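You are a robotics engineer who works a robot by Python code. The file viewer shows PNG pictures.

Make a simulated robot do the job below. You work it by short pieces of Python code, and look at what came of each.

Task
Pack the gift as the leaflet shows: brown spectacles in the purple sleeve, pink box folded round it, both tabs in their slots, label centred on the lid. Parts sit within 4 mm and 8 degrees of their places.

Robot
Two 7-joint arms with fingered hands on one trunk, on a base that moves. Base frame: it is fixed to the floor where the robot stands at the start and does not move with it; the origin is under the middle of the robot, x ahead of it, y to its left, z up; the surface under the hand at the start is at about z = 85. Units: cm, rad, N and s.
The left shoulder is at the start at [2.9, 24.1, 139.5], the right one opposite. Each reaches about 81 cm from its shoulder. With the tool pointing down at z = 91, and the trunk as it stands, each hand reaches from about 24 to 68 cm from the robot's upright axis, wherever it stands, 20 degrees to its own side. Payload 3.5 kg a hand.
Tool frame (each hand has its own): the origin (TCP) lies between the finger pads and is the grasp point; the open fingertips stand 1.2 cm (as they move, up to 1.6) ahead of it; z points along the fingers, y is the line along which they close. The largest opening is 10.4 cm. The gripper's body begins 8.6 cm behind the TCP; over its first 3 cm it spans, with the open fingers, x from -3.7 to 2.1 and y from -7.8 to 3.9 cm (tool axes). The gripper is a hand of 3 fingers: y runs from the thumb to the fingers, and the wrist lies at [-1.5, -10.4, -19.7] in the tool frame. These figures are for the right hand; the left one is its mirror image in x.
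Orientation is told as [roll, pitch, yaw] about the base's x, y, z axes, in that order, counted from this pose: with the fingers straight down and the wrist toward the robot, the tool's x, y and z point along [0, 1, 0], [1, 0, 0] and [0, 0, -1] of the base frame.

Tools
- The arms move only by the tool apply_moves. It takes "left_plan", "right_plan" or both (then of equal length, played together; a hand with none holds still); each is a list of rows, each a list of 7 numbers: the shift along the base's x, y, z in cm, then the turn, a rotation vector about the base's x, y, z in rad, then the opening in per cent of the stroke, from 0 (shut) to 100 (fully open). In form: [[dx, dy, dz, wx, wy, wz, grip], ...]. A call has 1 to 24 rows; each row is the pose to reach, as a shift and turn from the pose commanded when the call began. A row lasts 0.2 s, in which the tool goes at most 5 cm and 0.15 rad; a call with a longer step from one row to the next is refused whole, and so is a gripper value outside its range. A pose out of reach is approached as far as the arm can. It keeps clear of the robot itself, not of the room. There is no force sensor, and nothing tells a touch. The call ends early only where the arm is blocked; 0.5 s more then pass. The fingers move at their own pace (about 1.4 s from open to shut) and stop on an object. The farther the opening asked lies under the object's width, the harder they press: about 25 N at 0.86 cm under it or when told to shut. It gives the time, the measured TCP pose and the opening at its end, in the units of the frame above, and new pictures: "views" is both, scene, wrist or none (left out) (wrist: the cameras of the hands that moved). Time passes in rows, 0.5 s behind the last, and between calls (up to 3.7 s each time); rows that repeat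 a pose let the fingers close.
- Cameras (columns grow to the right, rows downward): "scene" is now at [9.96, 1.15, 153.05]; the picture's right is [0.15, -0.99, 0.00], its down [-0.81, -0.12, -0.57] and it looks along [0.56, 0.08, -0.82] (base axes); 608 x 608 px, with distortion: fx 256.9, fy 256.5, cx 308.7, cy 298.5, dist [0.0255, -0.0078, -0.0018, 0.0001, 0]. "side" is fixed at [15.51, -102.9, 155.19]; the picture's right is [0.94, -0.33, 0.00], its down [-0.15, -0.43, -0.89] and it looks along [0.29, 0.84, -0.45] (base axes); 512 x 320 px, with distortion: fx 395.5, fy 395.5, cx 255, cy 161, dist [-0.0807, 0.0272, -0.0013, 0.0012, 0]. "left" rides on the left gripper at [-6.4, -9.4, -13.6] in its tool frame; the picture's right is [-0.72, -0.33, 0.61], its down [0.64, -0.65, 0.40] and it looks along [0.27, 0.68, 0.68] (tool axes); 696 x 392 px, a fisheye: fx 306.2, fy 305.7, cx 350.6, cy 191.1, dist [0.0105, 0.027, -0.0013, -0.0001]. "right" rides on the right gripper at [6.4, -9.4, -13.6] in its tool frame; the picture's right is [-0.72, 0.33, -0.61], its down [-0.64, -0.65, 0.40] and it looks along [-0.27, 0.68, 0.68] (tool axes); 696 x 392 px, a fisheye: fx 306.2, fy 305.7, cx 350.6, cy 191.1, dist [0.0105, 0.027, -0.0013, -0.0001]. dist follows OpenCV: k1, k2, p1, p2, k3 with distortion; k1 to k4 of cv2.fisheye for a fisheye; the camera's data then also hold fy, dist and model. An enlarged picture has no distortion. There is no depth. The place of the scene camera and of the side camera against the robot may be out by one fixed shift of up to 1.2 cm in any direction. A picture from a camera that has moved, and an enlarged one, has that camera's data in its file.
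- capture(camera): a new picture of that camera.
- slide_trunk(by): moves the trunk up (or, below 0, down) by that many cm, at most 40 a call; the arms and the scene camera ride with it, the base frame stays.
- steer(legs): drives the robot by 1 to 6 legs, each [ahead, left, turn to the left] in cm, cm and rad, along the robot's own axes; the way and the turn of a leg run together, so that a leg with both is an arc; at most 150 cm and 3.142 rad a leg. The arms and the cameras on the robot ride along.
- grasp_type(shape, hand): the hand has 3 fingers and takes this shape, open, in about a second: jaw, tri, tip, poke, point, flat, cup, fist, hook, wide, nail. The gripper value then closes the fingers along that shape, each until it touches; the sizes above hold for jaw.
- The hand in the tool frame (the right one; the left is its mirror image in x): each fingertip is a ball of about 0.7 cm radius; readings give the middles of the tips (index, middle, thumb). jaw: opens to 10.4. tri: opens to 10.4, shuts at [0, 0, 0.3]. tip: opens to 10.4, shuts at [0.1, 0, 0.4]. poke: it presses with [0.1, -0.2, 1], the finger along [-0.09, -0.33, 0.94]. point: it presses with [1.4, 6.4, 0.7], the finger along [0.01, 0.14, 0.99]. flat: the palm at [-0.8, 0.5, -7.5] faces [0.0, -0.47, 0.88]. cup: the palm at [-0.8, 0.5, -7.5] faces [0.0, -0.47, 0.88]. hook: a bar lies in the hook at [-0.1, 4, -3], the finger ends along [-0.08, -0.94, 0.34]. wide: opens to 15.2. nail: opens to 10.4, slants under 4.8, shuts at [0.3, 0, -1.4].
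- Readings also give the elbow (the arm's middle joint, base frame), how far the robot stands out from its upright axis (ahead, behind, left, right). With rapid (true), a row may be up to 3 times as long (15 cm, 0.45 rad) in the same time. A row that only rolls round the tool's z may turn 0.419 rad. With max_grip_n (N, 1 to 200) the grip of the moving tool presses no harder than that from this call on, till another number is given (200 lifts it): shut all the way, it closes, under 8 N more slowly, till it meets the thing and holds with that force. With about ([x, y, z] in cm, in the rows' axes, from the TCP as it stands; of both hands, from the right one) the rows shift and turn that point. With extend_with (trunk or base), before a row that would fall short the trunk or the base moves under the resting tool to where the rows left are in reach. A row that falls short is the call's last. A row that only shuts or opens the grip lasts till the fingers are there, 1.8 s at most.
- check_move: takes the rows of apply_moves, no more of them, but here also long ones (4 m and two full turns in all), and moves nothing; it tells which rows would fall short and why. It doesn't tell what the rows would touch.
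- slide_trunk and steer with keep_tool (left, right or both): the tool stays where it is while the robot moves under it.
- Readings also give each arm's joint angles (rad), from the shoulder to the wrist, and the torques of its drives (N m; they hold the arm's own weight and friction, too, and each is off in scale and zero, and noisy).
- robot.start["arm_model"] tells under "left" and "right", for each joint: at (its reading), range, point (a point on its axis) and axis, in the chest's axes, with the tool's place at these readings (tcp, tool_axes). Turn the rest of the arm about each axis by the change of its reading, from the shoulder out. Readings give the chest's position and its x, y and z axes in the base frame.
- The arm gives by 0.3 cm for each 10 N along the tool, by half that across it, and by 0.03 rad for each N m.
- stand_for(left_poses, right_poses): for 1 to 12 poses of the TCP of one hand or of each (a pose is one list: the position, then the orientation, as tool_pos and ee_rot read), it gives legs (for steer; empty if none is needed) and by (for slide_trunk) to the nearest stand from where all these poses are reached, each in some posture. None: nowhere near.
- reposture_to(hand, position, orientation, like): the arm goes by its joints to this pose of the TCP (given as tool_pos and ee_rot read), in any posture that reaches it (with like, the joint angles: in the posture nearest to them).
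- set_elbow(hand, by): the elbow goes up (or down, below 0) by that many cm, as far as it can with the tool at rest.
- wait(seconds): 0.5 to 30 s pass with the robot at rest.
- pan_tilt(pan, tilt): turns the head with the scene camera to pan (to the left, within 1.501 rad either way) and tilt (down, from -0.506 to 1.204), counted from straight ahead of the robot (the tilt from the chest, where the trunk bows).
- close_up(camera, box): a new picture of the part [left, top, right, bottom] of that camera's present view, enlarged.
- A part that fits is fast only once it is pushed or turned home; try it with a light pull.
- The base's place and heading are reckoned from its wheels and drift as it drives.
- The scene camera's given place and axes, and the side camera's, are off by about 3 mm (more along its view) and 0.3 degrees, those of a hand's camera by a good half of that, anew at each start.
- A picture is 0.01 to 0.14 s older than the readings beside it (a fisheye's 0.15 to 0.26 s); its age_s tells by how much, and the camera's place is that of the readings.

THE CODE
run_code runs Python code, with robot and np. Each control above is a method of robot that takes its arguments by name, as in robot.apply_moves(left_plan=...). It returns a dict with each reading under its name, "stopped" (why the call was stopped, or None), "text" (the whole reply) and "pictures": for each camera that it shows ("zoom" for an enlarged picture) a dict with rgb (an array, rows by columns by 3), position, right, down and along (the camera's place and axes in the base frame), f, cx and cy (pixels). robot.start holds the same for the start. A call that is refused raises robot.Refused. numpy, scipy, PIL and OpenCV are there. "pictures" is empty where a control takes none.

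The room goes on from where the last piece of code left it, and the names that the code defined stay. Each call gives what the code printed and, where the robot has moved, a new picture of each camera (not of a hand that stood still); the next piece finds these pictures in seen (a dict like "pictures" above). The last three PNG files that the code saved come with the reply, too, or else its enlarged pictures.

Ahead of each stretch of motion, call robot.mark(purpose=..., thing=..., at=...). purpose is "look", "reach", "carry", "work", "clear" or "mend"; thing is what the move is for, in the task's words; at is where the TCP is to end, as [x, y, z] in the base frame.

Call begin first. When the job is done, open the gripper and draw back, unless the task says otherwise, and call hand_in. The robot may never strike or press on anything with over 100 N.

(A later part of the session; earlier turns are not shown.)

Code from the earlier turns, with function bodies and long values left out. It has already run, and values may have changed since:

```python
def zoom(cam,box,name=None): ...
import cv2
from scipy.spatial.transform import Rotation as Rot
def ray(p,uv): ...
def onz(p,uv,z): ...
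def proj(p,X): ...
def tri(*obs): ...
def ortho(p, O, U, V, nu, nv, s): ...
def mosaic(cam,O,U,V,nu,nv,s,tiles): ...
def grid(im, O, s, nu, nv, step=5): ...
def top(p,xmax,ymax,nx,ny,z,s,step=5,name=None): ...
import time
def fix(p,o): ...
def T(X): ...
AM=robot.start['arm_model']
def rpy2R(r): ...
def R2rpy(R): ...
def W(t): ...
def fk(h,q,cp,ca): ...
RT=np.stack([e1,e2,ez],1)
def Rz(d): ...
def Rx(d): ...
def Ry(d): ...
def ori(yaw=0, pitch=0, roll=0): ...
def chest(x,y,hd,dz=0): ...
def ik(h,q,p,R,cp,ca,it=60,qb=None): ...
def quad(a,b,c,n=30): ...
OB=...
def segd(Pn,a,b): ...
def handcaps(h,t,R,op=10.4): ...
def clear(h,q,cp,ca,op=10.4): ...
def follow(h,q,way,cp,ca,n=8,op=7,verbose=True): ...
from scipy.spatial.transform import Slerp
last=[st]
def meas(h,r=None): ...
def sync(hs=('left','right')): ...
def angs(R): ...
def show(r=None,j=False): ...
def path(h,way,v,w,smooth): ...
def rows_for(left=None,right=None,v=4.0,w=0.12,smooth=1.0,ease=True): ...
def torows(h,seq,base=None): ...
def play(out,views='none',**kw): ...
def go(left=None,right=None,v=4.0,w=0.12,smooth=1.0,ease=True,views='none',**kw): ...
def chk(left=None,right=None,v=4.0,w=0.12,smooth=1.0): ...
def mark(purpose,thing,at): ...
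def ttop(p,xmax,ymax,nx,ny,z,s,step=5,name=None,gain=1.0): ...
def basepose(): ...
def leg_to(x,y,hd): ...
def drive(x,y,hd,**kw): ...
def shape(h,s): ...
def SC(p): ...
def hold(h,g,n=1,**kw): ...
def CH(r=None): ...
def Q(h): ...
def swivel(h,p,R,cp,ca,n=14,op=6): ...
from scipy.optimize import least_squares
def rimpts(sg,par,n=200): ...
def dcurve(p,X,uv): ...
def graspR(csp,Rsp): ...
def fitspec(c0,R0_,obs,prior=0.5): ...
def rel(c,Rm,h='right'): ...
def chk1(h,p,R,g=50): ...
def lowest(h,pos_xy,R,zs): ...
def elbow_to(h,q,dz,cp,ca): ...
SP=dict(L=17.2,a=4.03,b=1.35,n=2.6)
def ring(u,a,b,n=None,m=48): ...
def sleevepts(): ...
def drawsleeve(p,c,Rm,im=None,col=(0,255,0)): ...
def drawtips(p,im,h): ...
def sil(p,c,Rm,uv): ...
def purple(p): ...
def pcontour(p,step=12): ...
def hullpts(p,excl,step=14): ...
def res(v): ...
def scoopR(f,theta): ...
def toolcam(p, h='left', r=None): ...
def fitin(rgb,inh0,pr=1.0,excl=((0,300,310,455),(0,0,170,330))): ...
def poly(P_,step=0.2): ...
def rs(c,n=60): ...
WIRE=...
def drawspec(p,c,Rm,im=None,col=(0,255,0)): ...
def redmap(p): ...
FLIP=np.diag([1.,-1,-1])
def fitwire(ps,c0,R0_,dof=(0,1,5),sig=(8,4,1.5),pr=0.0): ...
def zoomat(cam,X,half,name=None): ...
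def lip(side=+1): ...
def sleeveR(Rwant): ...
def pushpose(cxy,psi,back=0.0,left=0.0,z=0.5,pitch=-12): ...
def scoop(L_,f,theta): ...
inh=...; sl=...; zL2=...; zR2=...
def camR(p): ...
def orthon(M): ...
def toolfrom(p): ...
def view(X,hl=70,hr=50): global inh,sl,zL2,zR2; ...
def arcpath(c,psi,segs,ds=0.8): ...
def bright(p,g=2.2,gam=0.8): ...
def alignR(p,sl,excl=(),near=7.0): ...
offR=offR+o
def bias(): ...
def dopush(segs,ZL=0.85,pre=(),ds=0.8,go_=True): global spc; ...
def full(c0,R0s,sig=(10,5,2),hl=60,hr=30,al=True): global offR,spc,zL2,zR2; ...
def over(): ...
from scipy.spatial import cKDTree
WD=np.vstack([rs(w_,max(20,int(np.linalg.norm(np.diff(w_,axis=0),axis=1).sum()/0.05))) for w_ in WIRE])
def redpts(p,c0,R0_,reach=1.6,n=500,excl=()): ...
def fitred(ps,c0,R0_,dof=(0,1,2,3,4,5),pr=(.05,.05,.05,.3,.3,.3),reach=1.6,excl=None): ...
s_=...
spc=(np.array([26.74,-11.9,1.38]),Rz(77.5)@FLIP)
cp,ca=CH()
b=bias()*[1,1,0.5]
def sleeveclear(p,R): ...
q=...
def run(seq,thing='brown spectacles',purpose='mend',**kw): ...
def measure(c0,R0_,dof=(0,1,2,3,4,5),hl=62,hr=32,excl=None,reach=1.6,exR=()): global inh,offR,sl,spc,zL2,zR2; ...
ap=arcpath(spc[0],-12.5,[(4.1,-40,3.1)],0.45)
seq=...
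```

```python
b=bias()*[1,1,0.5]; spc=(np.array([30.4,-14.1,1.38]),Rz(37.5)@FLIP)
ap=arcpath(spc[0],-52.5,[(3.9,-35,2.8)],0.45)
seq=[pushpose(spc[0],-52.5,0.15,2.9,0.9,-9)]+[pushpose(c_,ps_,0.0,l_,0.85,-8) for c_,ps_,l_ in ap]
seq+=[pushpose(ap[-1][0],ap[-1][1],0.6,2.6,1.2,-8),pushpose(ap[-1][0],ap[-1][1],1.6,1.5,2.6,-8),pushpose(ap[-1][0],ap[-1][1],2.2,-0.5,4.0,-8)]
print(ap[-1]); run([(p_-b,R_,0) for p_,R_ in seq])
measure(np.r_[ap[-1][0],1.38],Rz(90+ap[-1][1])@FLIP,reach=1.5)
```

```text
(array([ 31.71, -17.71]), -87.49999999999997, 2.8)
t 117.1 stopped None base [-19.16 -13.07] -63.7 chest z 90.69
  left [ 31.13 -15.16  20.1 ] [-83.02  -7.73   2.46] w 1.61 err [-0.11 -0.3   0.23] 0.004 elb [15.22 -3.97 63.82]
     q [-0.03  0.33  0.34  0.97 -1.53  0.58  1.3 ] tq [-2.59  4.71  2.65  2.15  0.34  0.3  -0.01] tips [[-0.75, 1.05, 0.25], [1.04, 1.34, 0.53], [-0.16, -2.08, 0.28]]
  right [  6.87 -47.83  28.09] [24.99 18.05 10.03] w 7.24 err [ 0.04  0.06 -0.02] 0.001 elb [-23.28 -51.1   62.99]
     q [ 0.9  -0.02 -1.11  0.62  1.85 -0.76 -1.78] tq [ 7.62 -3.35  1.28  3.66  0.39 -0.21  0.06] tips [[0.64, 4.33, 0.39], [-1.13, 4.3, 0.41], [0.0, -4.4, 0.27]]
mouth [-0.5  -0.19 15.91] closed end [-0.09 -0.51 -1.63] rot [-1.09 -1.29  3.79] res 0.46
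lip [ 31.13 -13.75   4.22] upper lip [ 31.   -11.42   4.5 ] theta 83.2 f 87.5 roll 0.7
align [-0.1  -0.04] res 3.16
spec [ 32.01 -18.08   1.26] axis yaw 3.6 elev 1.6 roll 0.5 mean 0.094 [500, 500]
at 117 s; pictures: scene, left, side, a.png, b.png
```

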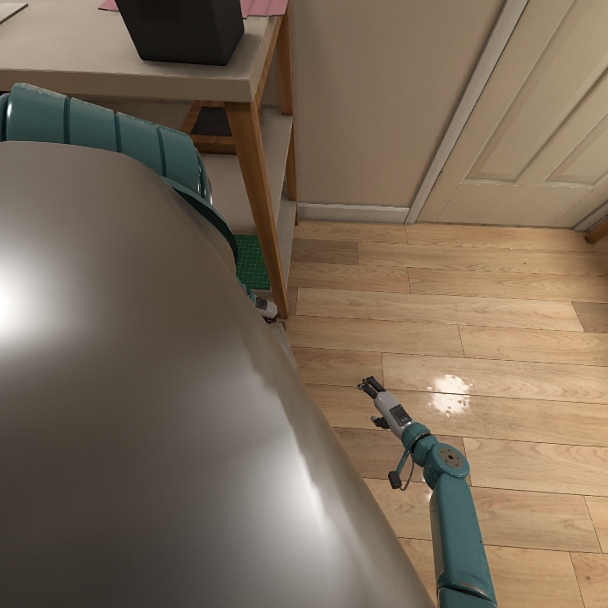

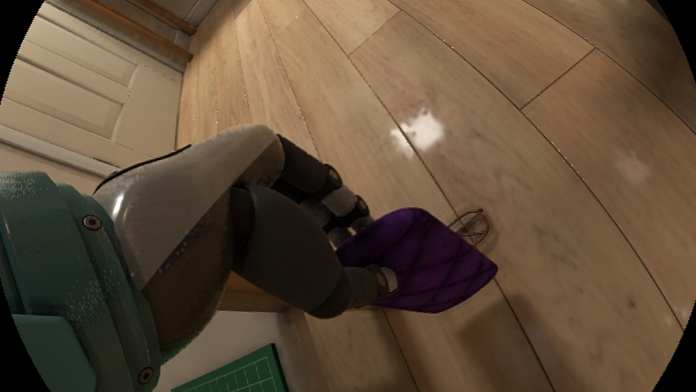

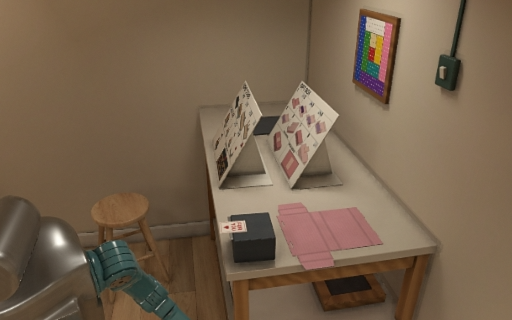

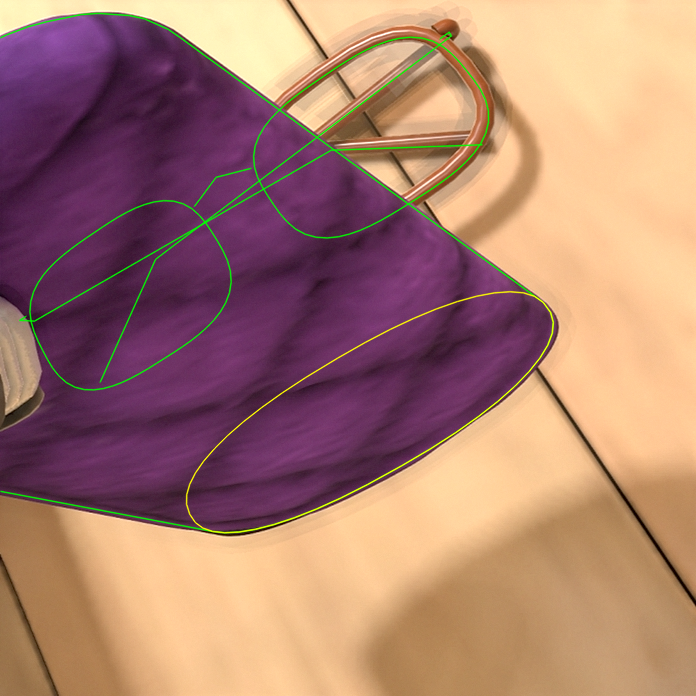

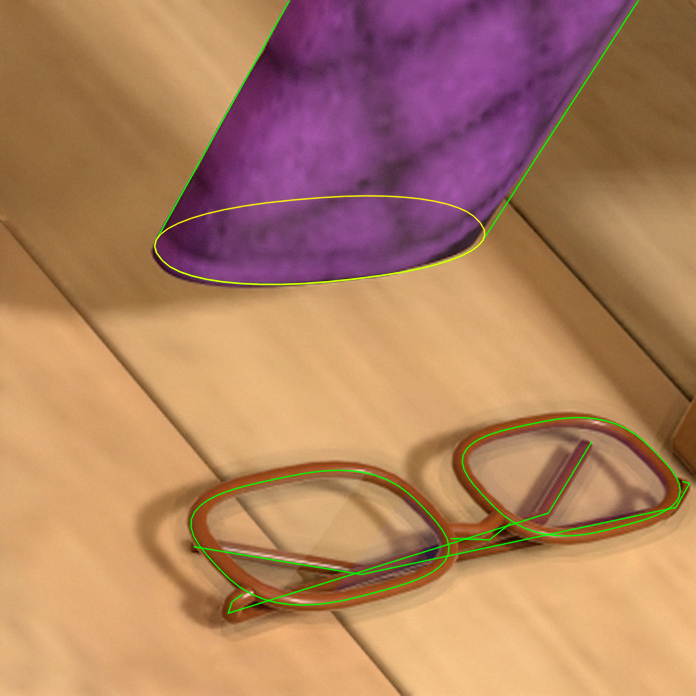

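```python
cp,ca=CH()
for th_ in (38,39,40,41,42,43):
    p_,R_=scoop([27.5,-18.3,0.35],3,th_); wv=p_+R_@np.array([1.5,-10.4,-19.7]); print(th_,p_,'wrist dist %.2f'%np.linalg.norm(wv-fk('left',Q('left'),cp,ca)[2][1]))
qq=Q('left').copy()
for q4 in (0.035,0.15,0.3,0.45,0.6,0.75): qq[3]=q4; P_=fk('left',qq,cp,ca)[2]; print(q4,'%.2f'%np.linalg.norm(P_[5]-P_[1]),end='; ')
print()
way=[scoop([27,-15,4.5],55,72),scoop([24.5,-17.5,4],20,55),scoop([23.5,-18.6,2.0],3,44),scoop([25,-18.5,0.4],3,42),scoop([28,-18.3,0.35],3,42),scoop([30.5,-18.2,7],3,42),scoop([38,-17.8,1.5],3,45),scoop([38,-17.8,10],3,25),scoop([38,-17.8,22],3,0),scoop([32,-17.8,34],3,-20)]
chk(left=[(a,b_,0) for a,b_ in way[:5]],v=2,w=0.1)
q=follow('left',Q('left'),way,cp,ca,op=2)
```

```text
38 [ 15.42 -19.1   10.7 ] wrist dist 59.05
39 [ 15.6  -19.09  10.91] wrist dist 58.63
40 [ 15.79 -19.08  11.12] wrist dist 58.23
41 [ 15.98 -19.07  11.32] wrist dist 57.85
42 [ 16.17 -19.06  11.52] wrist dist 57.47
43 [ 16.37 -19.05  11.72] wrist dist 57.12
0.035 58.10; 0.15 58.28; 0.3 58.22; 0.45 57.83; 0.6 57.12; 0.75 56.09; 
22 rows: every row is in reach
left fingertips at the last pose, as now bent (base frame): [[13.0, -20.9, 10.5], [12.8, -22.7, 10.4], [15.1, -21.5, 13.0]]
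   left [ 24.7  -18.57  19.85] [-0.05  0.4  -0.02  1.24 -2.14  0.62  1.58] err 0.00 elb [16.27 -3.3  64.49] clr 5.2 ('wrist', 'leg')
   left [ 16.52 -20.58  17.44] [ 0.02  0.31 -0.43  1.27 -2.86  0.66  1.96] err 7.08 elb [13.3  -5.98 62.57] clr 7.8 ('wrist', 'leg')
   left [ 12.57 -19.34  13.56] [ 0.62  0.3  -1.95  0.9  -2.86  0.73  3.  ] err 12.59 elb [ 17.73 -18.82  60.23] clr 11.9 ('upper', 'leg')
   left [ 13.67 -19.26  11.57] [ 0.6   0.15 -2.1   0.57 -2.86  0.58  3.  ] err 10.35 elb [ 13.62 -20.01  59.58] clr 16.9 ('upper', 'leg')
   left [ 16.67 -19.06  11.52] [ 0.61  0.22 -2.01  0.61 -2.86  0.55  3.  ] err 8.04 elb [ 15.64 -19.43  59.82] clr 18.7 ('upper', 'leg')
   left [ 19.17 -18.96  18.17] [ 0.68  0.58 -1.87  1.29 -2.86  0.87  3.  ] err 13.34 elb [ 25.48 -16.61  63.31] clr 8.8 ('upper', 'leg')
   left [ 27.27 -18.53  13.25] [ 0.53  0.52 -1.45  0.79 -2.86  0.4   2.74] err 13.36 elb [ 22.65 -14.86  62.15] clr 8.8 ('upper', 'leg')
   left [ 23.91 -18.7   17.36] [ 0.74  0.37 -2.15  0.95 -2.86  0.99  3.  ] err 13.08 elb [ 21.17 -20.39  61.27] clr 10.7 ('upper', 'leg')
   left [ 22.12 -18.8   22.71] [ 0.6   0.03 -2.31  0.49 -2.86  1.34  3.  ] err 8.99 elb [ 10.46 -20.97  59.51] clr 14.0 ('upper', 'leg')
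   left [ 16.84 -18.76  29.22] [ 0.4  -0.24 -2.4   0.03 -2.78  1.58  3.  ] err 6.08 elb [  0.63 -18.97  61.25] clr 17.0 ('ftip', 'leg')
at 117 s; pictures: scene, side
```

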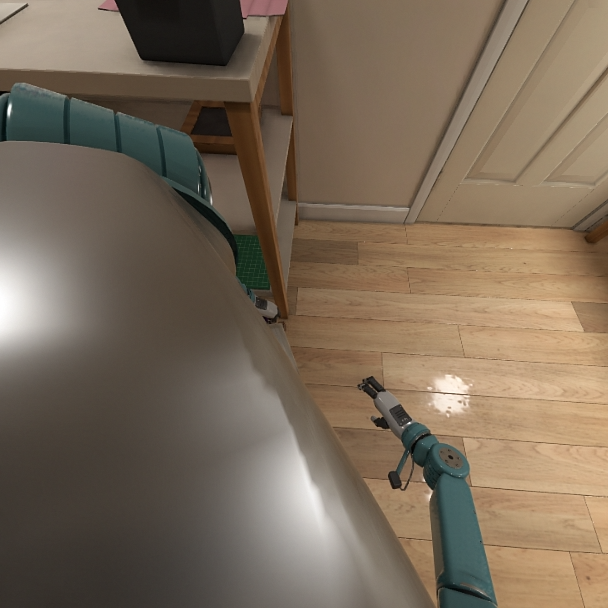

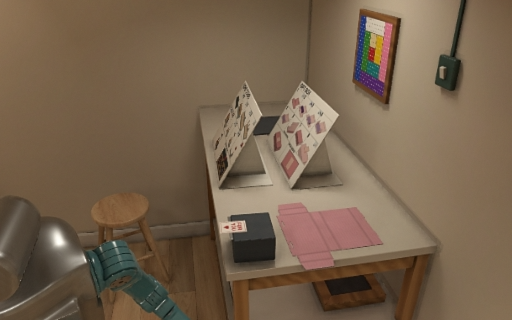

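```python
def sleeveworld(p,R): return np.vstack([ring(u,SP['a'],SP['b'],m=16) for u in np.linspace(-16,0,5)])@(R@inh[1]).T+p+R@inh[0]
bx,by,_=basepose()
def jpath(q0,q1,n=11):
    for u in np.linspace(0,1,n):
        q=q0+(q1-q0)*u; t,R,pts,_=fk('left',q,cp,ca); X=sleeveworld(t,R)
        print('%.1f'%u,'tcp',t,'low %.1f'%X[:,2].min(),'base %.1f'%(np.hypot(X[:,0]-bx,X[:,1]-by).min()-24),'leg %.1f'%cKDTree(OB['leg']).query(X)[0].min(),'elb',pts[3],clear('left',q,cp,ca,2))
pA,RA=scoop([27,-13,9],80,72)
qA=follow('left',Q('left'),[(pA,RA)],cp,ca,op=2)
pB,RB=scoop([23,-18.5,7],3,46)
qB,ep,er,pts=ik('left',[0.9,0.45,-2.3,1.3,0,-0.85,0.25],pB,RB,cp,ca); print(qB,ep,er)
jpath(qA,qB)
q=follow('left',qB,way[2:],cp,ca,op=2)
```

```text
left [ 26.42 -17.21  24.35] [-0.22  0.37  0.16  1.49 -2.29  0.63  2.07] err 0.00 elb [13.98  0.17 66.62] clr 5.7 ('wrist', 'leg')
[ 0.85  0.39 -2.28  1.3   0.02 -0.92  0.27] 0.0008007359236412364 4.3251241770418615e-06
0.0 tcp [ 26.42 -17.21  24.35] low 9.0 base 17.5 leg 9.6 elb [13.98  0.17 66.62] (np.float64(6.2), 'wrist', 'leg')
0.1 tcp [ 19.48 -27.77  23.81] low 7.9 base 12.8 leg 18.0 elb [14.53 -2.28 64.84] (np.float64(10.5), 'wrist', 'leg')
0.2 tcp [ 12.66 -35.66  24.88] low 8.9 base 10.7 leg 28.3 elb [15.12 -4.78 63.41] (np.float64(15.7), 'wrist', 'leg')
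0.3 tcp [  6.42 -40.72  26.31] low 10.5 base 9.4 leg 36.5 elb [15.76 -7.25 62.31] (np.float64(19.7), 'upper', 'table')
0.4 tcp [  1.06 -43.04  27.16] low 11.5 base 8.0 leg 42.4 elb [16.48 -9.68 61.51] (np.float64(18.9), 'upper', 'leg')
0.5 tcp [ -3.11 -42.82  26.9 ] low 11.1 base 5.7 leg 46.1 elb [ 17.28 -12.03  61.  ] (np.float64(17.5), 'upper', 'leg')
0.6 tcp [ -5.58 -40.31  25.46] low 9.3 base 2.2 leg 47.4 elb [ 18.2  -14.29  60.74] (np.float64(16.2), 'upper', 'leg')
0.7 tcp [ -5.72 -35.91  23.16] low 6.8 base -1.8 leg 45.8 elb [ 19.24 -16.47  60.74] (np.float64(15.1), 'upper', 'leg')
0.8 tcp [ -2.87 -30.3   20.66] low 4.6 base -4.4 leg 38.5 elb [ 20.42 -18.55  60.99] (np.float64(13.9), 'upper', 'leg')
0.9 tcp [  3.29 -24.39  18.9 ] low 4.3 base -1.5 leg 28.1 elb [ 21.73 -20.56  61.48] (np.float64(12.6), 'upper', 'leg')
1.0 tcp [ 12.48 -19.21  18.94] low 7.0 base 7.3 leg 15.6 elb [ 23.16 -22.51  62.24] (np.float64(11.2), 'upper', 'leg')
   left [ 12.57 -19.34  13.56] [ 0.71  0.21 -2.27  0.84  0.05 -0.72  0.27] err 0.00 elb [ 16.85 -21.67  60.14] clr 11.8 ('upper', 'leg')
   left [ 13.67 -19.26  11.57] [ 0.62  0.1  -2.26  0.52  0.07 -0.57  0.25] err 0.00 elb [ 12.66 -20.69  59.54] clr 17.9 ('upper', 'leg')
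   left [ 16.67 -19.06  11.52] [ 0.65  0.16 -2.27  0.55  0.05 -0.54  0.27] err 0.00 elb [ 14.67 -20.67  59.72] clr 19.6 ('upper', 'leg')
   left [ 19.17 -18.96  18.17] [ 0.88  0.46 -2.3   1.23  0.   -0.85  0.26] err 0.00 elb [ 25.17 -22.06  63.17] clr 9.2 ('upper', 'leg')
   left [ 27.27 -18.53  13.25] [ 0.8   0.44 -2.26  0.76 -0.12 -0.4   0.37] err 0.00 elb [ 23.64 -20.5   62.29] clr 9.1 ('upper', 'leg')
   left [ 23.91 -18.7   17.36] [ 0.77  0.31 -2.3   0.9   0.11 -0.99  0.22] err 0.00 elb [ 20.21 -21.73  61.03] clr 10.7 ('upper', 'leg')
   left [ 22.12 -18.8   22.71] [ 0.6   0.04 -2.27  0.51  0.22 -1.36  0.12] err 0.00 elb [ 10.75 -20.81  59.49] clr 14.8 ('ttip', 'leg')
   left [ 16.84 -18.76  29.22] [ 0.48 -0.12 -2.17  0.33  0.15 -1.73  0.06] err 1.94 elb [  4.65 -20.13  60.12] clr 17.1 ('ftip', 'leg')
at 117 s; pictures: none, as the robot has not moved
```

```python
def sim(q,seq,h='left'):
    out=[]
    for p_,R_ in seq:
        q,ep,er,pts=ik(h,q,p_,R_,cp,ca,12); out.append((q,ep+20*er,pts))
    return out
def lippath(W_,step=2.0,da=6):
    seq=[]
    for a,b_ in zip(W_[:-1],W_[1:]):
        a,b_=np.array(a,float),np.array(b_,float); n=int(np.ceil(max(np.linalg.norm(b_[:3]-a[:3])/step,np.hypot(b_[3]-a[3],b_[4]-a[4])/da,1)))
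        seq+=[scoop(w_[:3],w_[3],w_[4]) for w_ in np.linspace(a,b_,n+1)[1:]]
    return seq
W0=[31.1,-13.6,4.1,93,82]; WE=[23.3,-18.6,2.2,3,44]
rng=np.random.default_rng(1); res_=[]; rg=np.array(AM['left']['range'])
t0=time.time()
while time.time()-t0<50:
    w1=[rng.uniform(14,28),rng.uniform(-26,-10),rng.uniform(3.5,6),rng.uniform(30,100),rng.uniform(45,100)]
    seq=lippath([W0,w1,WE]); o=sim(Q('left'),seq); qf=o[-1][0]
    dq=max(np.abs(b_[0]-a[0]).max() for a,b_ in zip(o[:-1],o[1:]))
    res_.append((abs(qf[4])+abs(qf[6]-0.25)+5*max(e for _,e,_ in o)+2*dq+0.03*len(seq),w1,qf,dq,len(seq)))
res_.sort(key=lambda a:a[0]); print(len(res_))
for a in res_[:10]: print('%.2f'%a[0],np.array(a[1]),a[2],'%.2f'%a[3],a[4])
```

```text
204
60.83 [ 20.35 -23.86   4.51  44.24  59.43] [ 0.62  0.3  -1.95  0.92 -2.86  0.74  3.  ] 0.28 17
60.84 [ 26.84 -25.37   4.82  62.15  48.43] [ 0.62  0.3  -1.95  0.92 -2.86  0.74  3.  ] 0.32 18
60.85 [ 19.15 -24.24   4.01  49.87  62.28] [ 0.62  0.3  -1.95  0.92 -2.86  0.74  3.  ] 0.27 18
60.87 [ 18.38 -21.92   5.37  55.13  49.8 ] [ 0.62  0.3  -1.95  0.92 -2.86  0.74  3.  ] 0.34 18
60.88 [ 20.79 -19.98   5.06  64.89  47.03] [ 0.62  0.3  -1.95  0.92 -2.86  0.74  3.  ] 0.33 19
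60.89 [ 16.7  -20.12   3.54  60.68  47.6 ] [ 0.62  0.3  -1.95  0.92 -2.86  0.74  3.  ] 0.37 18
60.91 [ 25.11 -20.9    5.35  55.85  61.36] [ 0.62  0.3  -1.95  0.92 -2.86  0.74  3.  ] 0.29 18
60.91 [ 17.03 -20.85   4.85  58.08  64.31] [ 0.62  0.3  -1.95  0.92 -2.86  0.74  3.  ] 0.29 18
60.92 [ 16.28 -20.44   3.71  75.48  65.27] [ 0.62  0.3  -1.95  0.92 -2.86  0.74  3.  ] 0.25 22
60.92 [ 17.97 -24.28   5.34  53.89  47.14] [ 0.62  0.3  -1.95  0.92 -2.86  0.74  3.  ] 0.39 18
at 117 s; pictures: none, as the robot has not moved
```

```python
res_=[]; t0=time.time()
while time.time()-t0<55:
    w1=[rng.uniform(13,22),rng.uniform(-20,-6),rng.uniform(2.5,4.5),rng.uniform(60,110),rng.uniform(85,105)]
    w2=[rng.uniform(13,22),rng.uniform(-22,-8),rng.uniform(2.5,5),rng.uniform(40,100),rng.uniform(50,75)]
    seq=lippath([W0,w1,w2,WE],2.5,7); o=sim(Q('left'),seq); qf=o[-1][0]
    dq=max(np.abs(b_[0]-a[0]).max() for a,b_ in zip(o[:-1],o[1:]))
    res_.append((abs(qf[4])+abs(qf[6]-0.25)+min(5,5*max(e for _,e,_ in o))+2*dq+0.03*len(seq),w1,w2,qf,dq,len(seq)))
res_.sort(key=lambda a:a[0]); print(len(res_),sum(a[0]<6 for a in res_))
for a in res_[:10]: print('%.2f'%a[0],np.array(a[1]),np.array(a[2]),a[3],'%.2f'%a[4],a[5])
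```

```text
156 0
9.90 [ 20.74 -18.28   4.12  69.64  93.53] [ 16.56 -13.99   4.09  42.43  70.37] [ 0.03 -0.26  0.26  1.02 -2.86  0.42  1.29] 0.23 18
10.01 [15.61 -8.94  3.62 87.03 87.83] [13.24 -8.35  2.58 43.11 61.46] [ 0.32 -0.4   1.25  0.91 -2.75  0.21 -0.46] 0.44 22
10.10 [ 20.38 -19.4    3.6   61.38  94.54] [ 13.73 -13.94   2.69  45.35  74.27] [ 0.17 -0.4   0.77  0.9  -2.86  0.23  0.54] 0.72 17
10.12 [ 18.88 -15.46   3.63 100.11  95.5 ] [ 21.34 -11.21   3.89  45.02  61.72] [ 0.02 -0.2   0.12  1.05 -2.86  0.47  1.44] 0.20 22
10.19 [ 13.3  -15.6    3.79  76.6   96.94] [16.28 -9.68  2.9  41.1  52.49] [ 0.35 -0.4   1.32  0.92 -2.7   0.23 -0.58] 0.49 23
10.30 [ 15.72 -16.3    3.17  84.26  89.  ] [15.37 -9.62  4.83 49.32 61.03] [ 0.32 -0.4   1.24  0.9  -2.76  0.21 -0.45] 0.59 22
10.51 [ 20.   -11.84   2.98 100.15  95.29] [18.27 -9.29  4.19 47.   67.36] [ 0.29 -0.4   1.16  0.89 -2.83  0.19 -0.31] 0.73 22
10.57 [ 17.24  -9.65   4.17  72.39 100.42] [16.82 -8.66  4.7  61.48 59.  ] [ 0.29 -0.4   1.16  0.89 -2.83  0.19 -0.32] 0.76 22
10.58 [ 16.43 -13.82   3.15 104.31  94.11] [ 19.88 -13.85   3.51  45.32  71.41] [ 0.02  0.   -0.27  1.08 -2.86  0.59  1.87] 0.19 24
10.63 [ 21.44 -12.42   4.48  95.8  101.41] [20.37 -8.8   4.92 59.66 67.71] [ 0.02 -0.21  0.15  1.04 -2.86  0.46  1.41] 0.49 21
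at 117 s; pictures: none, as the robot has not moved
```

```python
legT=cKDTree(OB['leg'])
def jscore(q0,q1,n=9):
    low=99;base=99;leg=99;Lp=0;prev=None
    for u in np.linspace(0,1,n):
        t,R,pts,_=fk('left',q0+(q1-q0)*u,cp,ca); X=sleeveworld(t,R); m=t+R@inh[0]
        low=min(low,X[:,2].min()); base=min(base,np.hypot(X[:,0]-bx,X[:,1]-by).min()-24); leg=min(leg,legT.query(np.vstack([X,pts[3],pts[5]]))[0].min()-2,legT.query(pts[[3,5]])[0].min()-7)
        if prev is not None: Lp+=np.linalg.norm(m-prev)
        prev=m
    return low,base,leg,Lp
res_=[]; t0=time.time(); q0=Q('left')
while time.time()-t0<55:
    wA=[rng.uniform(20,31),rng.uniform(-20,-6),rng.uniform(6,9),rng.uniform(60,105),rng.uniform(48,85)]
    qA=sim(q0,lippath([W0,wA],4,10))[-1][0]
    for k in range(4):
        wB=[rng.uniform(20,31),rng.uniform(-22,-10),rng.uniform(6,9),rng.uniform(5,70),rng.uniform(42,65)]
        qB,ep,er,_=ik('left',[0.4,0.4,rng.uniform(-2.2,-0.5),1.2,0,-0.6,0.3],*scoop(wB[:3],wB[3],wB[4]),cp,ca,30)
        if ep+20*er>0.05 or qB[5]>0: continue
        low,base,leg,Lp=jscore(qA,qB)
        if low<4.5 or base<6 or leg<4: continue
        qf=sim(qB,lippath([wB,WE],4,10))[-1][0]
        res_.append((Lp+np.linalg.norm(np.array(wA[:3])-W0[:3])+np.linalg.norm(np.array(wB[:3])-WE[:3])+15*abs(qf[4]),wA,wB,qA,qB,qf,(low,base,leg,Lp)))
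res_.sort(key=lambda a:a[0]); print(len(res_))
for a in res_[:6]: print('%.1f'%a[0],np.array(a[1]),np.array(a[2]),'\n  ',a[3],a[4],'\n  ',a[5],np.array(a[6]))
```

```text
530
57.0 [ 27.9  -13.97   8.47 104.68  81.95] [ 25.28 -20.03   6.74  30.54  54.97] 
   [-0.27  0.32  0.26  1.39 -1.88  0.4   2.  ] [ 0.4   0.64 -1.13  1.39  0.18 -0.75 -0.36] 
   [ 0.35  0.29 -1.3   0.86 -0.34 -0.67 -0.34] [ 5.61 11.88  5.88 41.22]
60.3 [ 25.24 -14.7    6.96  73.96  84.07] [ 25.36 -21.19   6.23  55.64  62.67] 
   [-0.21  0.34  0.23  1.26 -1.63  0.64  1.28] [ 0.39  0.7  -0.97  1.37  0.39 -0.59 -0.2 ] 
   [ 0.35  0.29 -1.3   0.86 -0.34 -0.67 -0.34] [ 5.43 15.04  6.66 43.32]
60.8 [27.74 -8.51  8.95 66.36 78.8 ] [ 22.56 -15.73   7.51  33.68  51.33] 
   [-0.31  0.43  0.24  1.32 -1.67  0.67  1.28] [ 0.27  0.57 -1.06  1.42 -0.   -0.85 -0.26] 
   [ 0.34  0.29 -1.26  0.86 -0.36 -0.67 -0.37] [ 5.39  7.97  5.08 41.55]
61.2 [ 28.13  -8.73   6.29 104.81  76.97] [ 26.65 -19.16   7.56  39.47  51.22] 
   [-0.22  0.35  0.26  1.22 -1.82  0.41  1.9 ] [ 0.49  0.63 -1.2   1.37  0.21 -0.83 -0.19] 
   [ 0.41  0.31 -1.44  0.86 -0.29 -0.69 -0.25] [ 4.98 13.03  4.25 44.4 ]
61.5 [ 26.5  -12.94   7.76  95.37  81.18] [ 28.12 -15.67   6.58  19.46  55.91] 
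   [-0.27  0.32  0.24  1.35 -1.78  0.45  1.75] [ 0.4   0.78 -1.3   1.41  0.1  -0.59 -0.35] 
   [ 0.37  0.3  -1.35  0.86 -0.32 -0.68 -0.31] [ 5.28 13.33  7.21 43.57]
62.0 [ 28.48 -15.06   6.81  95.72  82.47] [ 30.8  -10.8    6.37   5.73  59.19] 
   [-0.19  0.33  0.25  1.26 -1.73  0.48  1.69] [ 0.35  0.91 -1.39  1.36 -0.03 -0.34 -0.4 ] 
   [ 0.36  0.3  -1.32  0.86 -0.34 -0.67 -0.33] [ 4.68 14.87  5.63 41.28]
at 117 s; pictures: none, as the robot has not moved
```

```python
_,wA,wB,qA,qB,qf,_=res_[0]
q=follow('left',qf,way[3:],cp,ca,op=2)
run([a+(0,) for a in lippath([W0,wA],2.0,6)])
pB,RB=scoop(wB[:3],wB[3],wB[4]); print(jscore(Q('left'),qB))
if jscore(Q('left'),qB)[0]>4 and min(jscore(Q('left'),qB)[1:3])>3.5:
    mark('mend','brown spectacles',pB)
    r=robot.reposture_to(hand='left',position=[float(k) for k in W(pB)],orientation=[float(k) for k in R2rpy(RT@RB)],like=[float(k) for k in qB]); last[0]=r; sync(['left']); show(j=True)
    measure(*spc)
```

```text
left [ 13.67 -19.26  11.57] [ 0.4   0.15 -1.3   0.52 -0.46 -0.53 -0.22] err 0.00 elb [ 11.61 -16.54  59.57] clr 19.9 ('upper', 'leg')
   left [ 16.67 -19.06  11.52] [ 0.41  0.21 -1.29  0.55 -0.42 -0.49 -0.25] err 0.00 elb [ 13.5  -16.14  59.71] clr 20.7 ('upper', 'table')
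   left [ 19.17 -18.96  18.17] [ 0.35  0.57 -1.28  1.23 -0.23 -0.79 -0.44] err 0.00 elb [ 22.04 -10.25  63.02] clr 13.4 ('upper', 'leg')
   left [ 27.27 -18.53  13.25] [ 0.48  0.5  -1.31  0.76 -0.09 -0.36 -0.52] err 0.00 elb [ 21.92 -14.1   61.98] clr 10.8 ('ttip', 'leg')
   left [ 23.91 -18.7   17.36] [ 0.36  0.39 -1.23  0.9  -0.48 -0.9  -0.31] err 0.00 elb [ 17.66 -12.58  60.95] clr 11.2 ('ttip', 'leg')
   left [ 22.12 -18.8   22.71] [ 0.37  0.09 -1.27  0.51 -0.7  -1.3  -0.13] err 0.00 elb [  9.63 -16.58  59.59] clr 14.8 ('ttip', 'leg')
   left [ 16.84 -18.76  29.22] [ 0.32 -0.1  -1.21  0.33 -0.85 -1.67 -0.09] err 1.95 elb [  3.94 -18.17  60.28] clr 17.1 ('ftip', 'leg')
t 118.0 stopped None base [-19.16 -13.07] -63.7 chest z 90.69
  left [ 28.52 -15.58  24.31] [-71.33  -8.94   2.06] w 1.61 err [ 0.07 -0.17 -0.02] 0.005 elb [12.03  0.92 67.13]
     q [-0.27  0.3   0.28  1.38 -1.89  0.41  1.98] tq [-4.57  3.75  2.73  3.06  0.29 -0.16 -0.03] tips [[-0.69, 1.06, 0.33], [1.04, 1.34, 0.53], [-0.16, -2.08, 0.28]]
  right [  6.86 -47.84  28.08] [24.99 18.05 10.03] w 7.24 err [ 0.03  0.06 -0.03] 0.001 elb [-23.28 -51.1   62.99]
     q [ 0.9  -0.02 -1.11  0.62  1.85 -0.76 -1.78] tq [ 7.5  -3.61  1.4   3.77  0.42 -0.25  0.07] tips [[0.64, 4.33, 0.39], [-1.13, 4.3, 0.41], [0.0, -4.4, 0.27]]
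(np.float64(5.662258155030617), np.float64(11.88121188756319), np.float64(5.772175271476546), np.float64(42.5408427944815))
Traceback (most recent call last):
  File "code95", line 8, in <module>
    r=robot.reposture_to(hand='left',position=[float(k) for k in W(pB)],orientation=[float(k) for k in R2rpy(RT@RB)],like=[float(k) for k in qB]); last[0]=r; sync(['left']); show(j=True)
Refused: it found no way there; nothing moved
at 118 s; pictures: scene, left, side
```

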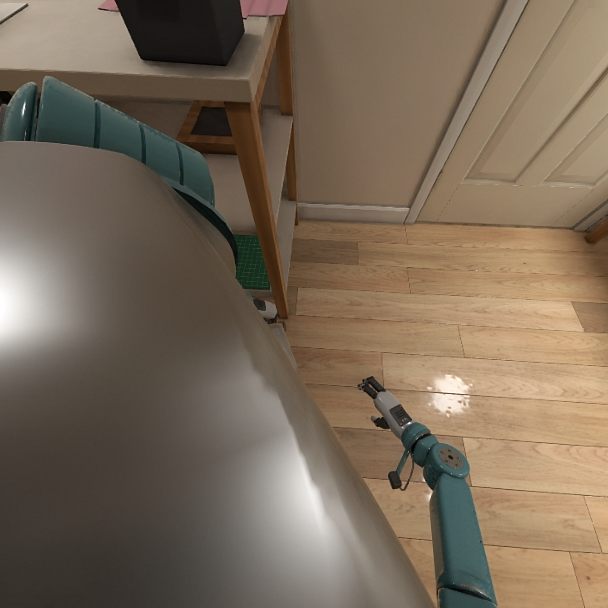

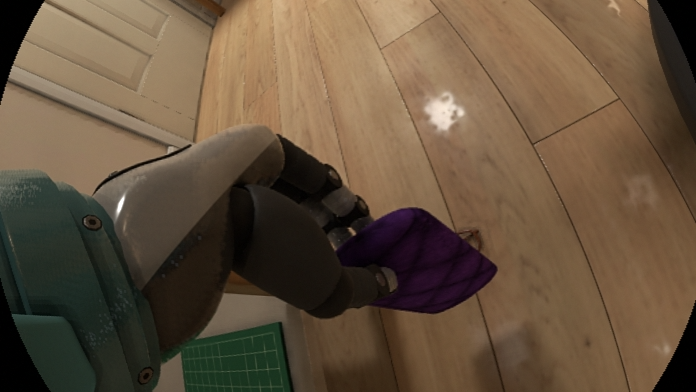

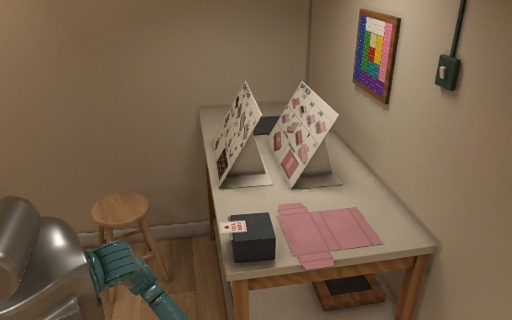

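```python
def through(q0,stages,step=0.12):
    # stages: list of dicts joint->value, reached while the lip is steered to a place; returns rows
    q=q0.copy(); seq=[]; Qs=[]
    for qt,n in stages:
        for k in range(n):
            qd=q+(qt-q)/(n-k); t,R,_,_=fk('left',qd,cp,ca); q=ik('left',q,t,R,cp,ca,12)[0]; seq.append((t,R)); Qs.append(q)
    return seq,Qs
def report(seq,Qs,every=2):
    for i,((t,R),q) in enumerate(zip(seq,Qs)):
        if i%every==0 or i==len(seq)-1:
            X=sleeveworld(t,R); print(i,'lip',t+R@lip(1),'q',q,'low %.1f base %.1f leg %.1f'%(X[:,2].min(),np.hypot(X[:,0]-bx,X[:,1]-by).min()-24,legT.query(X)[0].min()))
q0=Q('left'); print(fk('left',q0,cp,ca)[0]-meas('left')[0])
seq,Qs=through(q0,[(qB,20)]); report(seq,Qs)
```

```text
[-0.06  0.05 -0.1 ]
0 lip [ 28.41 -18.75   8.25] q [-0.23  0.29  0.24  1.38 -1.8   0.38  1.85] low 8.2 base 19.5 leg 8.0
2 lip [ 29.22 -27.21   8.73] q [-0.15  0.26  0.19  1.38 -1.66  0.34  1.59] low 8.3 base 20.4 leg 8.5
4 lip [ 30.   -34.91   9.95] q [-0.07  0.19  0.16  1.38 -1.58  0.33  1.36] low 9.0 base 22.0 leg 13.5
6 lip [ 30.74 -42.13  11.84] q [ 0.01  0.13  0.15  1.39 -1.54  0.32  1.17] low 10.4 base 24.2 leg 18.6
8 lip [ 31.35 -48.92  14.34] q [ 0.09  0.06  0.14  1.39 -1.52  0.31  1.  ] low 12.4 base 26.9 leg 23.9
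10 lip [ 31.75 -55.2   17.33] q [ 0.16 -0.    0.12  1.39 -1.51  0.3   0.85] low 15.0 base 29.7 leg 29.0
12 lip [ 31.77 -60.79  20.53] q [ 0.22 -0.06  0.1   1.39 -1.52  0.28  0.73] low 17.8 base 32.3 leg 33.7
14 lip [ 31.15 -65.28  23.39] q [ 0.27 -0.1   0.06  1.39 -1.56  0.24  0.66] low 20.4 base 34.3 leg 38.0
16 lip [ 29.34 -67.43  24.39] q [ 0.29 -0.12 -0.01  1.39 -1.73  0.19  0.72] low 21.2 base 34.4 leg 40.9
18 lip [ 25.82 -61.53  18.88] q [ 0.22 -0.25  0.09  1.39 -2.23  0.3   0.93] low 16.1 base 28.5 leg 39.1
19 lip [ 25.28 -20.03   6.74] q [ 0.01 -0.09  0.15  1.42 -2.86  0.87  1.51] low 6.7 base 11.9 leg 12.0
at 118 s; pictures: none, as the robot has not moved
```

```python
WT=np.array([1.5,-10.4,-19.7])
def design(q0,keys,n_each):
    # keys: (wrist xyz, q5, q6, yaw of the tool's x axis)
    q=q0.copy(); t,R,pts,_=fk('left',q,cp,ca); seq=[];Qs=[]
    cur=np.r_[t+R@WT,q[4],q[5],np.degrees(np.arctan2(R[1,0],R[0,0]))]
    for key,n in zip(keys,n_each):
        for u in np.linspace(cur,np.array(key,float),n+1)[1:]:
            qd=q.copy(); qd[4],qd[5]=u[3],u[4]
            for it in range(6):
                for j in range(4):
                    R=fk('left',qd,cp,ca)[1]; e=(u[5]-np.degrees(np.arctan2(R[1,0],R[0,0]))+180)%360-180
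                    q2=qd.copy(); q2[6]+=0.01; R2=fk('left',q2,cp,ca)[1]; g=(np.degrees(np.arctan2(R2[1,0],R2[0,0])-np.arctan2(R[1,0],R[0,0]))+180)%360-180
                    qd[6]+=0.01*e/g
                R=fk('left',qd,cp,ca)[1]; t=u[:3]-R@WT
                qn=ik('left',q,t,R,cp,ca,12)[0]; qd[:4]=qn[:4]
            q=qn; seq.append((t,R)); Qs.append(q)
        cur=np.array(key,float)
    return seq,Qs
t,R,_,_=fk('left',q0,cp,ca); print(t+R@WT,np.degrees(np.arctan2(R[1,0],R[0,0])))
seq,Qs=design(q0,[(22,-9,41,-0.9,0.3,5),(18,-11,40.5,-0.3,0.22,0),(16,-14,41,-0.3,-0.45,-15)],[6,4,8]); report(seq,Qs,1)
t,R=seq[-1]; sR=R@inh[1]; print(np.degrees(np.arctan2(sR[1,0],sR[0,0])),-np.degrees(np.arcsin(sR[2,0])))
```

```text
[26.88 -8.45 45.32] 18.49572277192311
0 lip [ 26.77 -15.96   7.93] q [-0.26  0.3   0.24  1.36 -1.73  0.39  1.81] low 7.9 base 17.6 leg 9.3
1 lip [ 28.1  -17.8    7.71] q [-0.24  0.26  0.26  1.33 -1.56  0.37  1.54] low 7.5 base 18.5 leg 8.3
2 lip [ 34.29 -18.69   8.46] q [-0.19  0.14  0.39  1.3  -1.4   0.36  1.09] low 7.4 base 21.6 leg 2.1
3 lip [ 45.56 -14.62  12.68] q [-0.07 -0.06  0.71  1.28 -1.28  0.36  0.42] low 10.3 base 27.9 leg 0.7
4 lip [52.44 -1.63 20.05] q [ 0.22 -0.26  1.24  1.24 -1.2   0.37 -0.24] low 16.9 base 33.4 leg 3.5
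5 lip [45.59 15.73 25.76] q [ 0.59 -0.26  1.91  1.21 -1.08  0.35 -0.84] low 22.6 base 32.7 leg 4.0
6 lip [26.71 26.01 30.55] q [ 0.89 -0.06  2.54  1.22 -0.86  0.3  -1.67] low 28.4 base 24.2 leg 18.3
7 lip [22.81 26.17 31.56] q [ 0.91 -0.07  2.57  1.24 -0.6   0.26 -2.07] low 29.9 base 21.2 leg 20.6
8 lip [21.19 25.78 31.74] q [ 0.91 -0.1   2.56  1.25 -0.45  0.24 -2.29] low 30.1 base 19.4 leg 21.4
9 lip [19.8  25.32 31.69] q [ 0.91 -0.13  2.57  1.25 -0.31  0.22 -2.51] low 30.2 base 17.7 leg 22.1
10 lip [20.3  24.28 29.49] q [ 0.92 -0.14  2.56  1.26 -0.3   0.14 -2.64] low 29.1 base 16.9 leg 20.9
11 lip [20.54 23.   27.09] q [ 0.92 -0.15  2.57  1.27 -0.31  0.05 -2.72] low 26.9 base 16.1 leg 19.1
12 lip [20.7  21.47 24.58] q [ 0.93 -0.17  2.55  1.28 -0.34 -0.03 -2.75] low 24.5 base 15.2 leg 17.6
13 lip [21.27 19.65 22.08] q [ 0.91 -0.21  2.5   1.29 -0.33 -0.12 -2.74] low 22.1 base 14.7 leg 16.2
14 lip [21.7  17.62 19.7 ] q [ 0.89 -0.26  2.43  1.3  -0.31 -0.2  -2.73] low 19.7 base 14.0 leg 15.2
15 lip [21.47 15.52 17.46] q [ 0.88 -0.29  2.39  1.31 -0.3  -0.28 -2.74] low 17.5 base 13.0 leg 15.3
16 lip [20.74 13.32 15.37] q [ 0.88 -0.31  2.37  1.32 -0.3  -0.37 -2.76] low 15.3 base 11.8 leg 16.0
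17 lip [19.7  11.02 13.42] q [ 0.87 -0.33  2.35  1.33 -0.3  -0.45 -2.79] low 13.3 base 10.4 leg 17.1
77.57718274263533 30.97931948195352
at 118 s; pictures: none, as the robot has not moved
```

```python
W0=list(wA); res_=[]; t0=time.time()
while time.time()-t0<55:
    w1=[rng.uniform(15,26),rng.uniform(-20,-4),rng.uniform(4,9),rng.uniform(115,170),rng.uniform(60,85)]
    w2=[rng.uniform(15,24),rng.uniform(-20,-4),rng.uniform(4,9),rng.uniform(60,130),rng.uniform(42,60)]
    seq=lippath([W0,w1,w2,WE],3,8); o=sim(q0,seq); qf=o[-1][0]
    dq=max(np.abs(b_[0]-a[0]).max() for a,b_ in zip(o[:-1],o[1:]))
    res_.append((abs(qf[4])+0.5*abs(qf[6]-0.25)+min(5,5*max(e for _,e,_ in o))+2*dq+0.03*len(seq),w1,w2,qf,dq,len(seq)))
res_.sort(key=lambda a:a[0]); print(len(res_),sum(a[3][5]<0 for a in res_))
for a in res_[:10]: print('%.2f'%a[0],np.array(a[1]),np.array(a[2]),a[3],'%.2f'%a[4],a[5])
```

```text
114 1
2.56 [ 16.75  -5.11   6.96 149.53  84.27] [ 17.47 -17.66   6.95 125.45  43.86] [ 0.58  0.29 -1.87  0.86 -0.12 -0.73  0.01] 0.74 28
10.25 [ 25.48  -7.81   6.92 123.49  66.04] [ 19.12 -11.68   5.86 100.96  56.36] [ 0.62  0.3  -1.95  0.92 -2.86  0.74  3.  ] 0.19 21
10.29 [ 22.34  -6.07   4.55 134.72  64.68] [ 23.3   -6.22   4.93 106.77  45.01] [ 0.62  0.3  -1.95  0.92 -2.86  0.74  3.  ] 0.18 23
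10.30 [ 22.99  -4.31   5.18 115.8   62.66] [16.6  -4.17  8.3  68.12 47.27] [ 0.62  0.3  -1.95  0.92 -2.86  0.74  3.  ] 0.23 20
10.31 [ 19.23 -10.75   5.46 122.19  69.75] [ 23.81 -15.83   5.1  119.5   57.3 ] [ 0.62  0.3  -1.95  0.92 -2.86  0.74  3.  ] 0.21 22
10.32 [ 20.98  -9.73   6.77 124.04  71.73] [ 18.1   -4.36   5.2  125.06  59.01] [ 0.62  0.3  -1.95  0.92 -2.86  0.74  3.  ] 0.21 22
10.32 [ 24.77  -5.58   7.09 138.24  66.18] [17.78 -8.49  6.86 64.11 45.19] [ 0.62  0.3  -1.95  0.92 -2.86  0.74  3.  ] 0.20 23
10.33 [ 25.49 -11.89   4.41 142.38  75.23] [ 18.62  -6.65   7.58 109.83  51.24] [ 0.62  0.3  -1.95  0.92 -2.86  0.74  3.  ] 0.17 25
10.33 [ 22.97  -4.2    7.33 140.78  64.24] [18.88 -4.07  8.48 97.17 42.35] [ 0.62  0.3  -1.95  0.92 -2.86  0.74  3.  ] 0.17 25
10.35 [ 24.76 -12.86   7.81 131.61  74.04] [22.29 -9.22  7.2  84.11 50.39] [ 0.62  0.3  -1.95  0.92 -2.86  0.74  3.  ] 0.23 22
at 118 s; pictures: none, as the robot has not moved
```

```python
def cross(q0,wr,q6,n,dyaw=0):
    q=q0.copy(); t,R,_,_=fk('left',q,cp,ca); w0=t+R@WT; seq=[];Qs=[]; q5=q0[4]; q7=q0[6]
    for k in range(1,n+1):
        u=k/n; qd=q.copy(); qd[4]=q5; qd[5]=q0[5]+(q6-q0[5])*u; qd[6]=q7+dyaw*u; wv=w0+(np.array(wr)-w0)*u
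        for it in range(6):
            R=fk('left',qd,cp,ca)[1]; t=wv-R@WT; qn=ik('left',q,t,R,cp,ca,12)[0]; qd[:4]=qn[:4]
        q=qn; seq.append((t,R)); Qs.append(q)
    return seq,Qs
def blend(a,b_,n):
    # interpolate lip place and orientation
    la,lb=a[0]+a[1]@lip(1),b_[0]+b_[1]@lip(1); S=Slerp([0,1],Rot.from_matrix(np.array([a[1],b_[1]])))
    return [(la+(lb-la)*u-S(u).as_matrix()@lip(1),S(u).as_matrix()) for u in np.linspace(0,1,n+1)[1:]]
for wr,q6 in (((10,-12,42),-0.45),((8,-10,42),-0.55),((6,-14,41),-0.5)):
    s1,Q1=cross(q0,wr,q6,10); s2=blend(s1[-1],scoop([22,-19,4],10,46),14)+lippath([[22,-19,4,10,46],WE],1.2,4)
    Q2=[a[0] for a in sim(Q1[-1],s2)]; print(wr); report(s1+s2,Q1+Q2,3)
```

```text
(10, -12, 42)
0 lip [ 28.97 -15.79   8.42] q [-0.27  0.24  0.3   1.4  -1.89  0.33  1.98] low 8.3 base 19.7 leg 8.3
3 lip [ 31.23 -17.55   9.09] q [-0.27  0.08  0.33  1.43 -1.88  0.07  1.97] low 8.4 base 20.2 leg 6.6
6 lip [ 29.49 -18.14   9.23] q [-0.31  0.07  0.16  1.43 -1.89 -0.19  1.98] low 8.1 base 17.3 leg 8.3
9 lip [ 29.96 -13.45  10.38] q [-0.3  -0.11  0.22  1.39 -1.9  -0.45  1.98] low 8.8 base 16.6 leg 10.4
12 lip [ 28.25 -14.64   9.01] q [-0.27 -0.12  0.21  1.37 -2.   -0.27  1.6 ] low 7.1 base 13.5 leg 10.1
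15 lip [ 26.55 -15.83   7.64] q [-0.19 -0.25  0.35  1.34 -2.17  0.    1.16] low 5.9 base 10.7 leg 10.3
18 lip [ 24.84 -17.02   6.28] q [-0.08 -0.38  0.52  1.28 -2.59  0.22  0.92] low 5.2 base 8.4 leg 11.9
21 lip [ 23.14 -18.21   4.91] q [ 0.1  -0.4   0.82  1.22 -2.86  0.35  0.46] low 4.6 base 6.9 leg 14.4
24 lip [ 22.65 -18.8    3.1 ] q [ 0.39 -0.4   1.4   1.21 -2.86  0.37 -0.4 ] low 3.1 base 6.7 leg 15.9
25 lip [ 23.3 -18.6   2.2] q [ 0.34 -0.4   1.29  0.92 -2.72  0.22 -0.53] low 2.2 base 7.2 leg 15.3
(8, -10, 42)
0 lip [ 29.07 -15.5    8.44] q [-0.27  0.23  0.3   1.4  -1.89  0.32  1.98] low 8.3 base 19.7 leg 8.3
3 lip [ 30.73 -15.97   9.03] q [-0.3   0.09  0.3   1.43 -1.87  0.03  1.95] low 8.3 base 19.4 leg 7.6
6 lip [ 27.96 -16.28   9.08] q [-0.35  0.12  0.07  1.42 -1.9  -0.26  1.98] low 7.9 base 15.3 leg 10.0
9 lip [28.72 -9.58 10.84] q [-0.35 -0.08  0.15  1.36 -1.9  -0.55  1.98] low 9.0 base 14.8 leg 11.3
12 lip [ 27.28 -11.6    9.38] q [-0.31 -0.08  0.13  1.34 -1.98 -0.38  1.6 ] low 7.4 base 11.8 leg 11.7
15 lip [ 25.84 -13.62   7.91] q [-0.24 -0.19  0.25  1.31 -2.08 -0.12  1.11] low 6.1 base 9.3 leg 11.5
18 lip [ 24.4  -15.64   6.44] q [-0.09 -0.39  0.53  1.26 -2.46  0.17  0.75] low 5.4 base 7.5 leg 12.4
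21 lip [ 22.96 -17.65   4.98] q [ 0.09 -0.4   0.82  1.21 -2.86  0.33  0.43] low 4.7 base 6.5 leg 14.6
24 lip [ 22.65 -18.8    3.1 ] q [ 0.39 -0.4   1.4   1.22 -2.86  0.37 -0.41] low 3.1 base 6.7 leg 15.9
25 lip [ 23.3 -18.6   2.2] q [ 0.34 -0.4   1.29  0.92 -2.72  0.22 -0.53] low 2.2 base 7.2 leg 15.3
(6, -14, 41)
0 lip [ 28.51 -16.24   8.36] q [-0.27  0.23  0.29  1.4  -1.89  0.32  1.98] low 8.3 base 19.3 leg 8.6
3 lip [ 29.03 -18.87   8.62] q [-0.27  0.05  0.29  1.43 -1.88  0.05  1.97] low 8.0 base 18.5 leg 8.5
6 lip [ 25.69 -19.93   8.2 ] q [-0.3   0.02  0.12  1.41 -1.9  -0.22  1.98] low 7.3 base 14.5 leg 12.0
9 lip [ 24.15 -14.63   8.28] q [-0.27 -0.18  0.18  1.33 -1.9  -0.5   1.98] low 6.9 base 12.1 leg 15.5
12 lip [ 23.69 -15.57   7.36] q [-0.24 -0.19  0.19  1.31 -1.95 -0.31  1.54] low 5.7 base 10.0 leg 14.2
15 lip [ 23.23 -16.5    6.45] q [-0.15 -0.32  0.38  1.29 -2.06 -0.02  0.99] low 4.8 base 8.1 leg 13.5
18 lip [ 22.77 -17.44   5.53] q [-0.04 -0.4   0.56  1.24 -2.65  0.19  0.94] low 4.5 base 6.7 leg 13.9
21 lip [ 22.31 -18.38   4.61] q [ 0.13 -0.4   0.88  1.22 -2.86  0.34  0.41] low 4.3 base 6.1 leg 15.2
24 lip [ 22.65 -18.8    3.1 ] q [ 0.39 -0.4   1.4   1.22 -2.86  0.37 -0.41] low 3.1 base 6.7 leg 15.9
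25 lip [ 23.3 -18.6   2.2] q [ 0.34 -0.4   1.29  0.92 -2.72  0.22 -0.53] low 2.2 base 7.2 leg 15.3
at 118 s; pictures: none, as the robot has not moved
```

```python
for dz in (3,5,7,9):
    q1=elbow_to('left',q0,dz,cp,ca); print(dz,q1,fk('left',q1,cp,ca)[2][3],clear('left',q1,cp,ca,2))
    for w1 in ([22,-12,6,70,70],[20,-14,6,45,75],[22,-10,6,80,52]):
        seq=lippath([W0,w1,WE],2.5,6); o=sim(q1,seq)
        print('    ',w1,o[-1][0],'dq %.2f'%max(np.abs(b_[0]-a[0]).max() for a,b_ in zip(o[:-1],o[1:])),'err %.2f'%max(e for _,e,_ in o),min(clear('left',a[0],cp,ca,2)[0] for a in o[::2]))
```

```text
3 [-0.3   0.59 -0.09  1.38 -1.93  0.11  2.39] [18.8   2.34 69.91] (np.float64(7.5), 'palm', 'leg')
     [22, -12, 6, 70, 70] [ 0.62  0.3  -1.95  0.92 -2.86  0.74  3.  ] dq 0.48 err 14.02 8.5
     [20, -14, 6, 45, 75] [ 0.52  0.32 -1.7   0.95 -2.86  0.77  3.  ] dq 0.74 err 19.98 8.5
     [22, -10, 6, 80, 52] [ 0.62  0.3  -1.95  0.92 -2.86  0.74  3.  ] dq 0.23 err 10.82 7.3
5 [-0.28  0.66 -0.19  1.38 -2.42  0.04  2.97] [20.59  2.15 70.5 ] (np.float64(7.5), 'palm', 'leg')
     [22, -12, 6, 70, 70] [ 0.62  0.3  -1.95  0.92 -2.86  0.74  3.  ] dq 0.39 err 13.14 8.5
     [20, -14, 6, 45, 75] [ 0.61  0.31 -1.92  0.92 -2.86  0.75  3.  ] dq 0.56 err 17.19 8.5
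     [22, -10, 6, 80, 52] [ 0.62  0.3  -1.95  0.92 -2.86  0.74  3.  ] dq 0.15 err 10.82 7.3
7 [-0.28  0.66 -0.19  1.38 -2.42  0.04  2.97] [20.59  2.15 70.5 ] (np.float64(7.5), 'palm', 'leg')
     [22, -12, 6, 70, 70] [ 0.62  0.3  -1.95  0.92 -2.86  0.74  3.  ] dq 0.39 err 13.14 8.5
     [20, -14, 6, 45, 75] [ 0.61  0.31 -1.92  0.92 -2.86  0.75  3.  ] dq 0.56 err 17.19 8.5
     [22, -10, 6, 80, 52] [ 0.62  0.3  -1.95  0.92 -2.86  0.74  3.  ] dq 0.15 err 10.82 7.3
9 [-0.28  0.66 -0.19  1.38 -2.42  0.04  2.97] [20.59  2.15 70.5 ] (np.float64(7.5), 'palm', 'leg')
     [22, -12, 6, 70, 70] [ 0.62  0.3  -1.95  0.92 -2.86  0.74  3.  ] dq 0.39 err 13.14 8.5
     [20, -14, 6, 45, 75] [ 0.61  0.31 -1.92  0.92 -2.86  0.75  3.  ] dq 0.56 err 17.19 8.5
     [22, -10, 6, 80, 52] [ 0.62  0.3  -1.95  0.92 -2.86  0.74  3.  ] dq 0.15 err 10.82 7.3
at 118 s; pictures: none, as the robot has not moved
```

```python
def flipq(q): return np.r_[q[:4],q[4]+np.pi,-q[5],q[6]-np.pi]
print(jscore(q0,flipq(q0)))
q1=elbow_to('left',q0,2.5,cp,ca); print(q1,jscore(q1,flipq(q1)))
for qs in (q0,q1):
  for w1 in ([24,-14,6,65,62],[22,-12,6,70,70]):
    seq=lippath([W0,w1,WE],2.5,6); o=sim(flipq(qs),seq)
    print('    ',w1,o[-1][0],'dq %.2f'%max(np.abs(b_[0]-a[0]).max() for a,b_ in zip(o[:-1],o[1:])),'err %.2f'%max(e for _,e,_ in o),min(clear('left',a[0],cp,ca,2)[0] for a in o[::2]))
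```

```text
(np.float64(7.964356421562842), np.float64(18.74718477550779), np.float64(-1.683913209610858), np.float64(37.83391970111601))
[-0.3   0.54 -0.02  1.38 -1.86  0.16  2.25] (np.float64(8.198768467735148), np.float64(18.743479962025013), np.float64(2.1583337255855923), np.float64(15.1866119815816))
     [24, -14, 6, 65, 62] [ 0.07  0.03 -0.33  0.86 -0.66 -0.46 -1.03] dq 0.17 err 0.00 6.8
     [22, -12, 6, 70, 70] [ 0.06 -0.02 -0.22  0.86 -0.69 -0.43 -1.12] dq 0.21 err 0.00 8.5
     [24, -14, 6, 65, 62] [ 0.1   0.1  -0.52  0.86 -0.62 -0.51 -0.88] dq 0.15 err 0.00 6.8
     [22, -12, 6, 70, 70] [ 0.09  0.07 -0.43  0.86 -0.64 -0.49 -0.95] dq 0.19 err 0.00 8.5
at 118 s; pictures: none, as the robot has not moved
```

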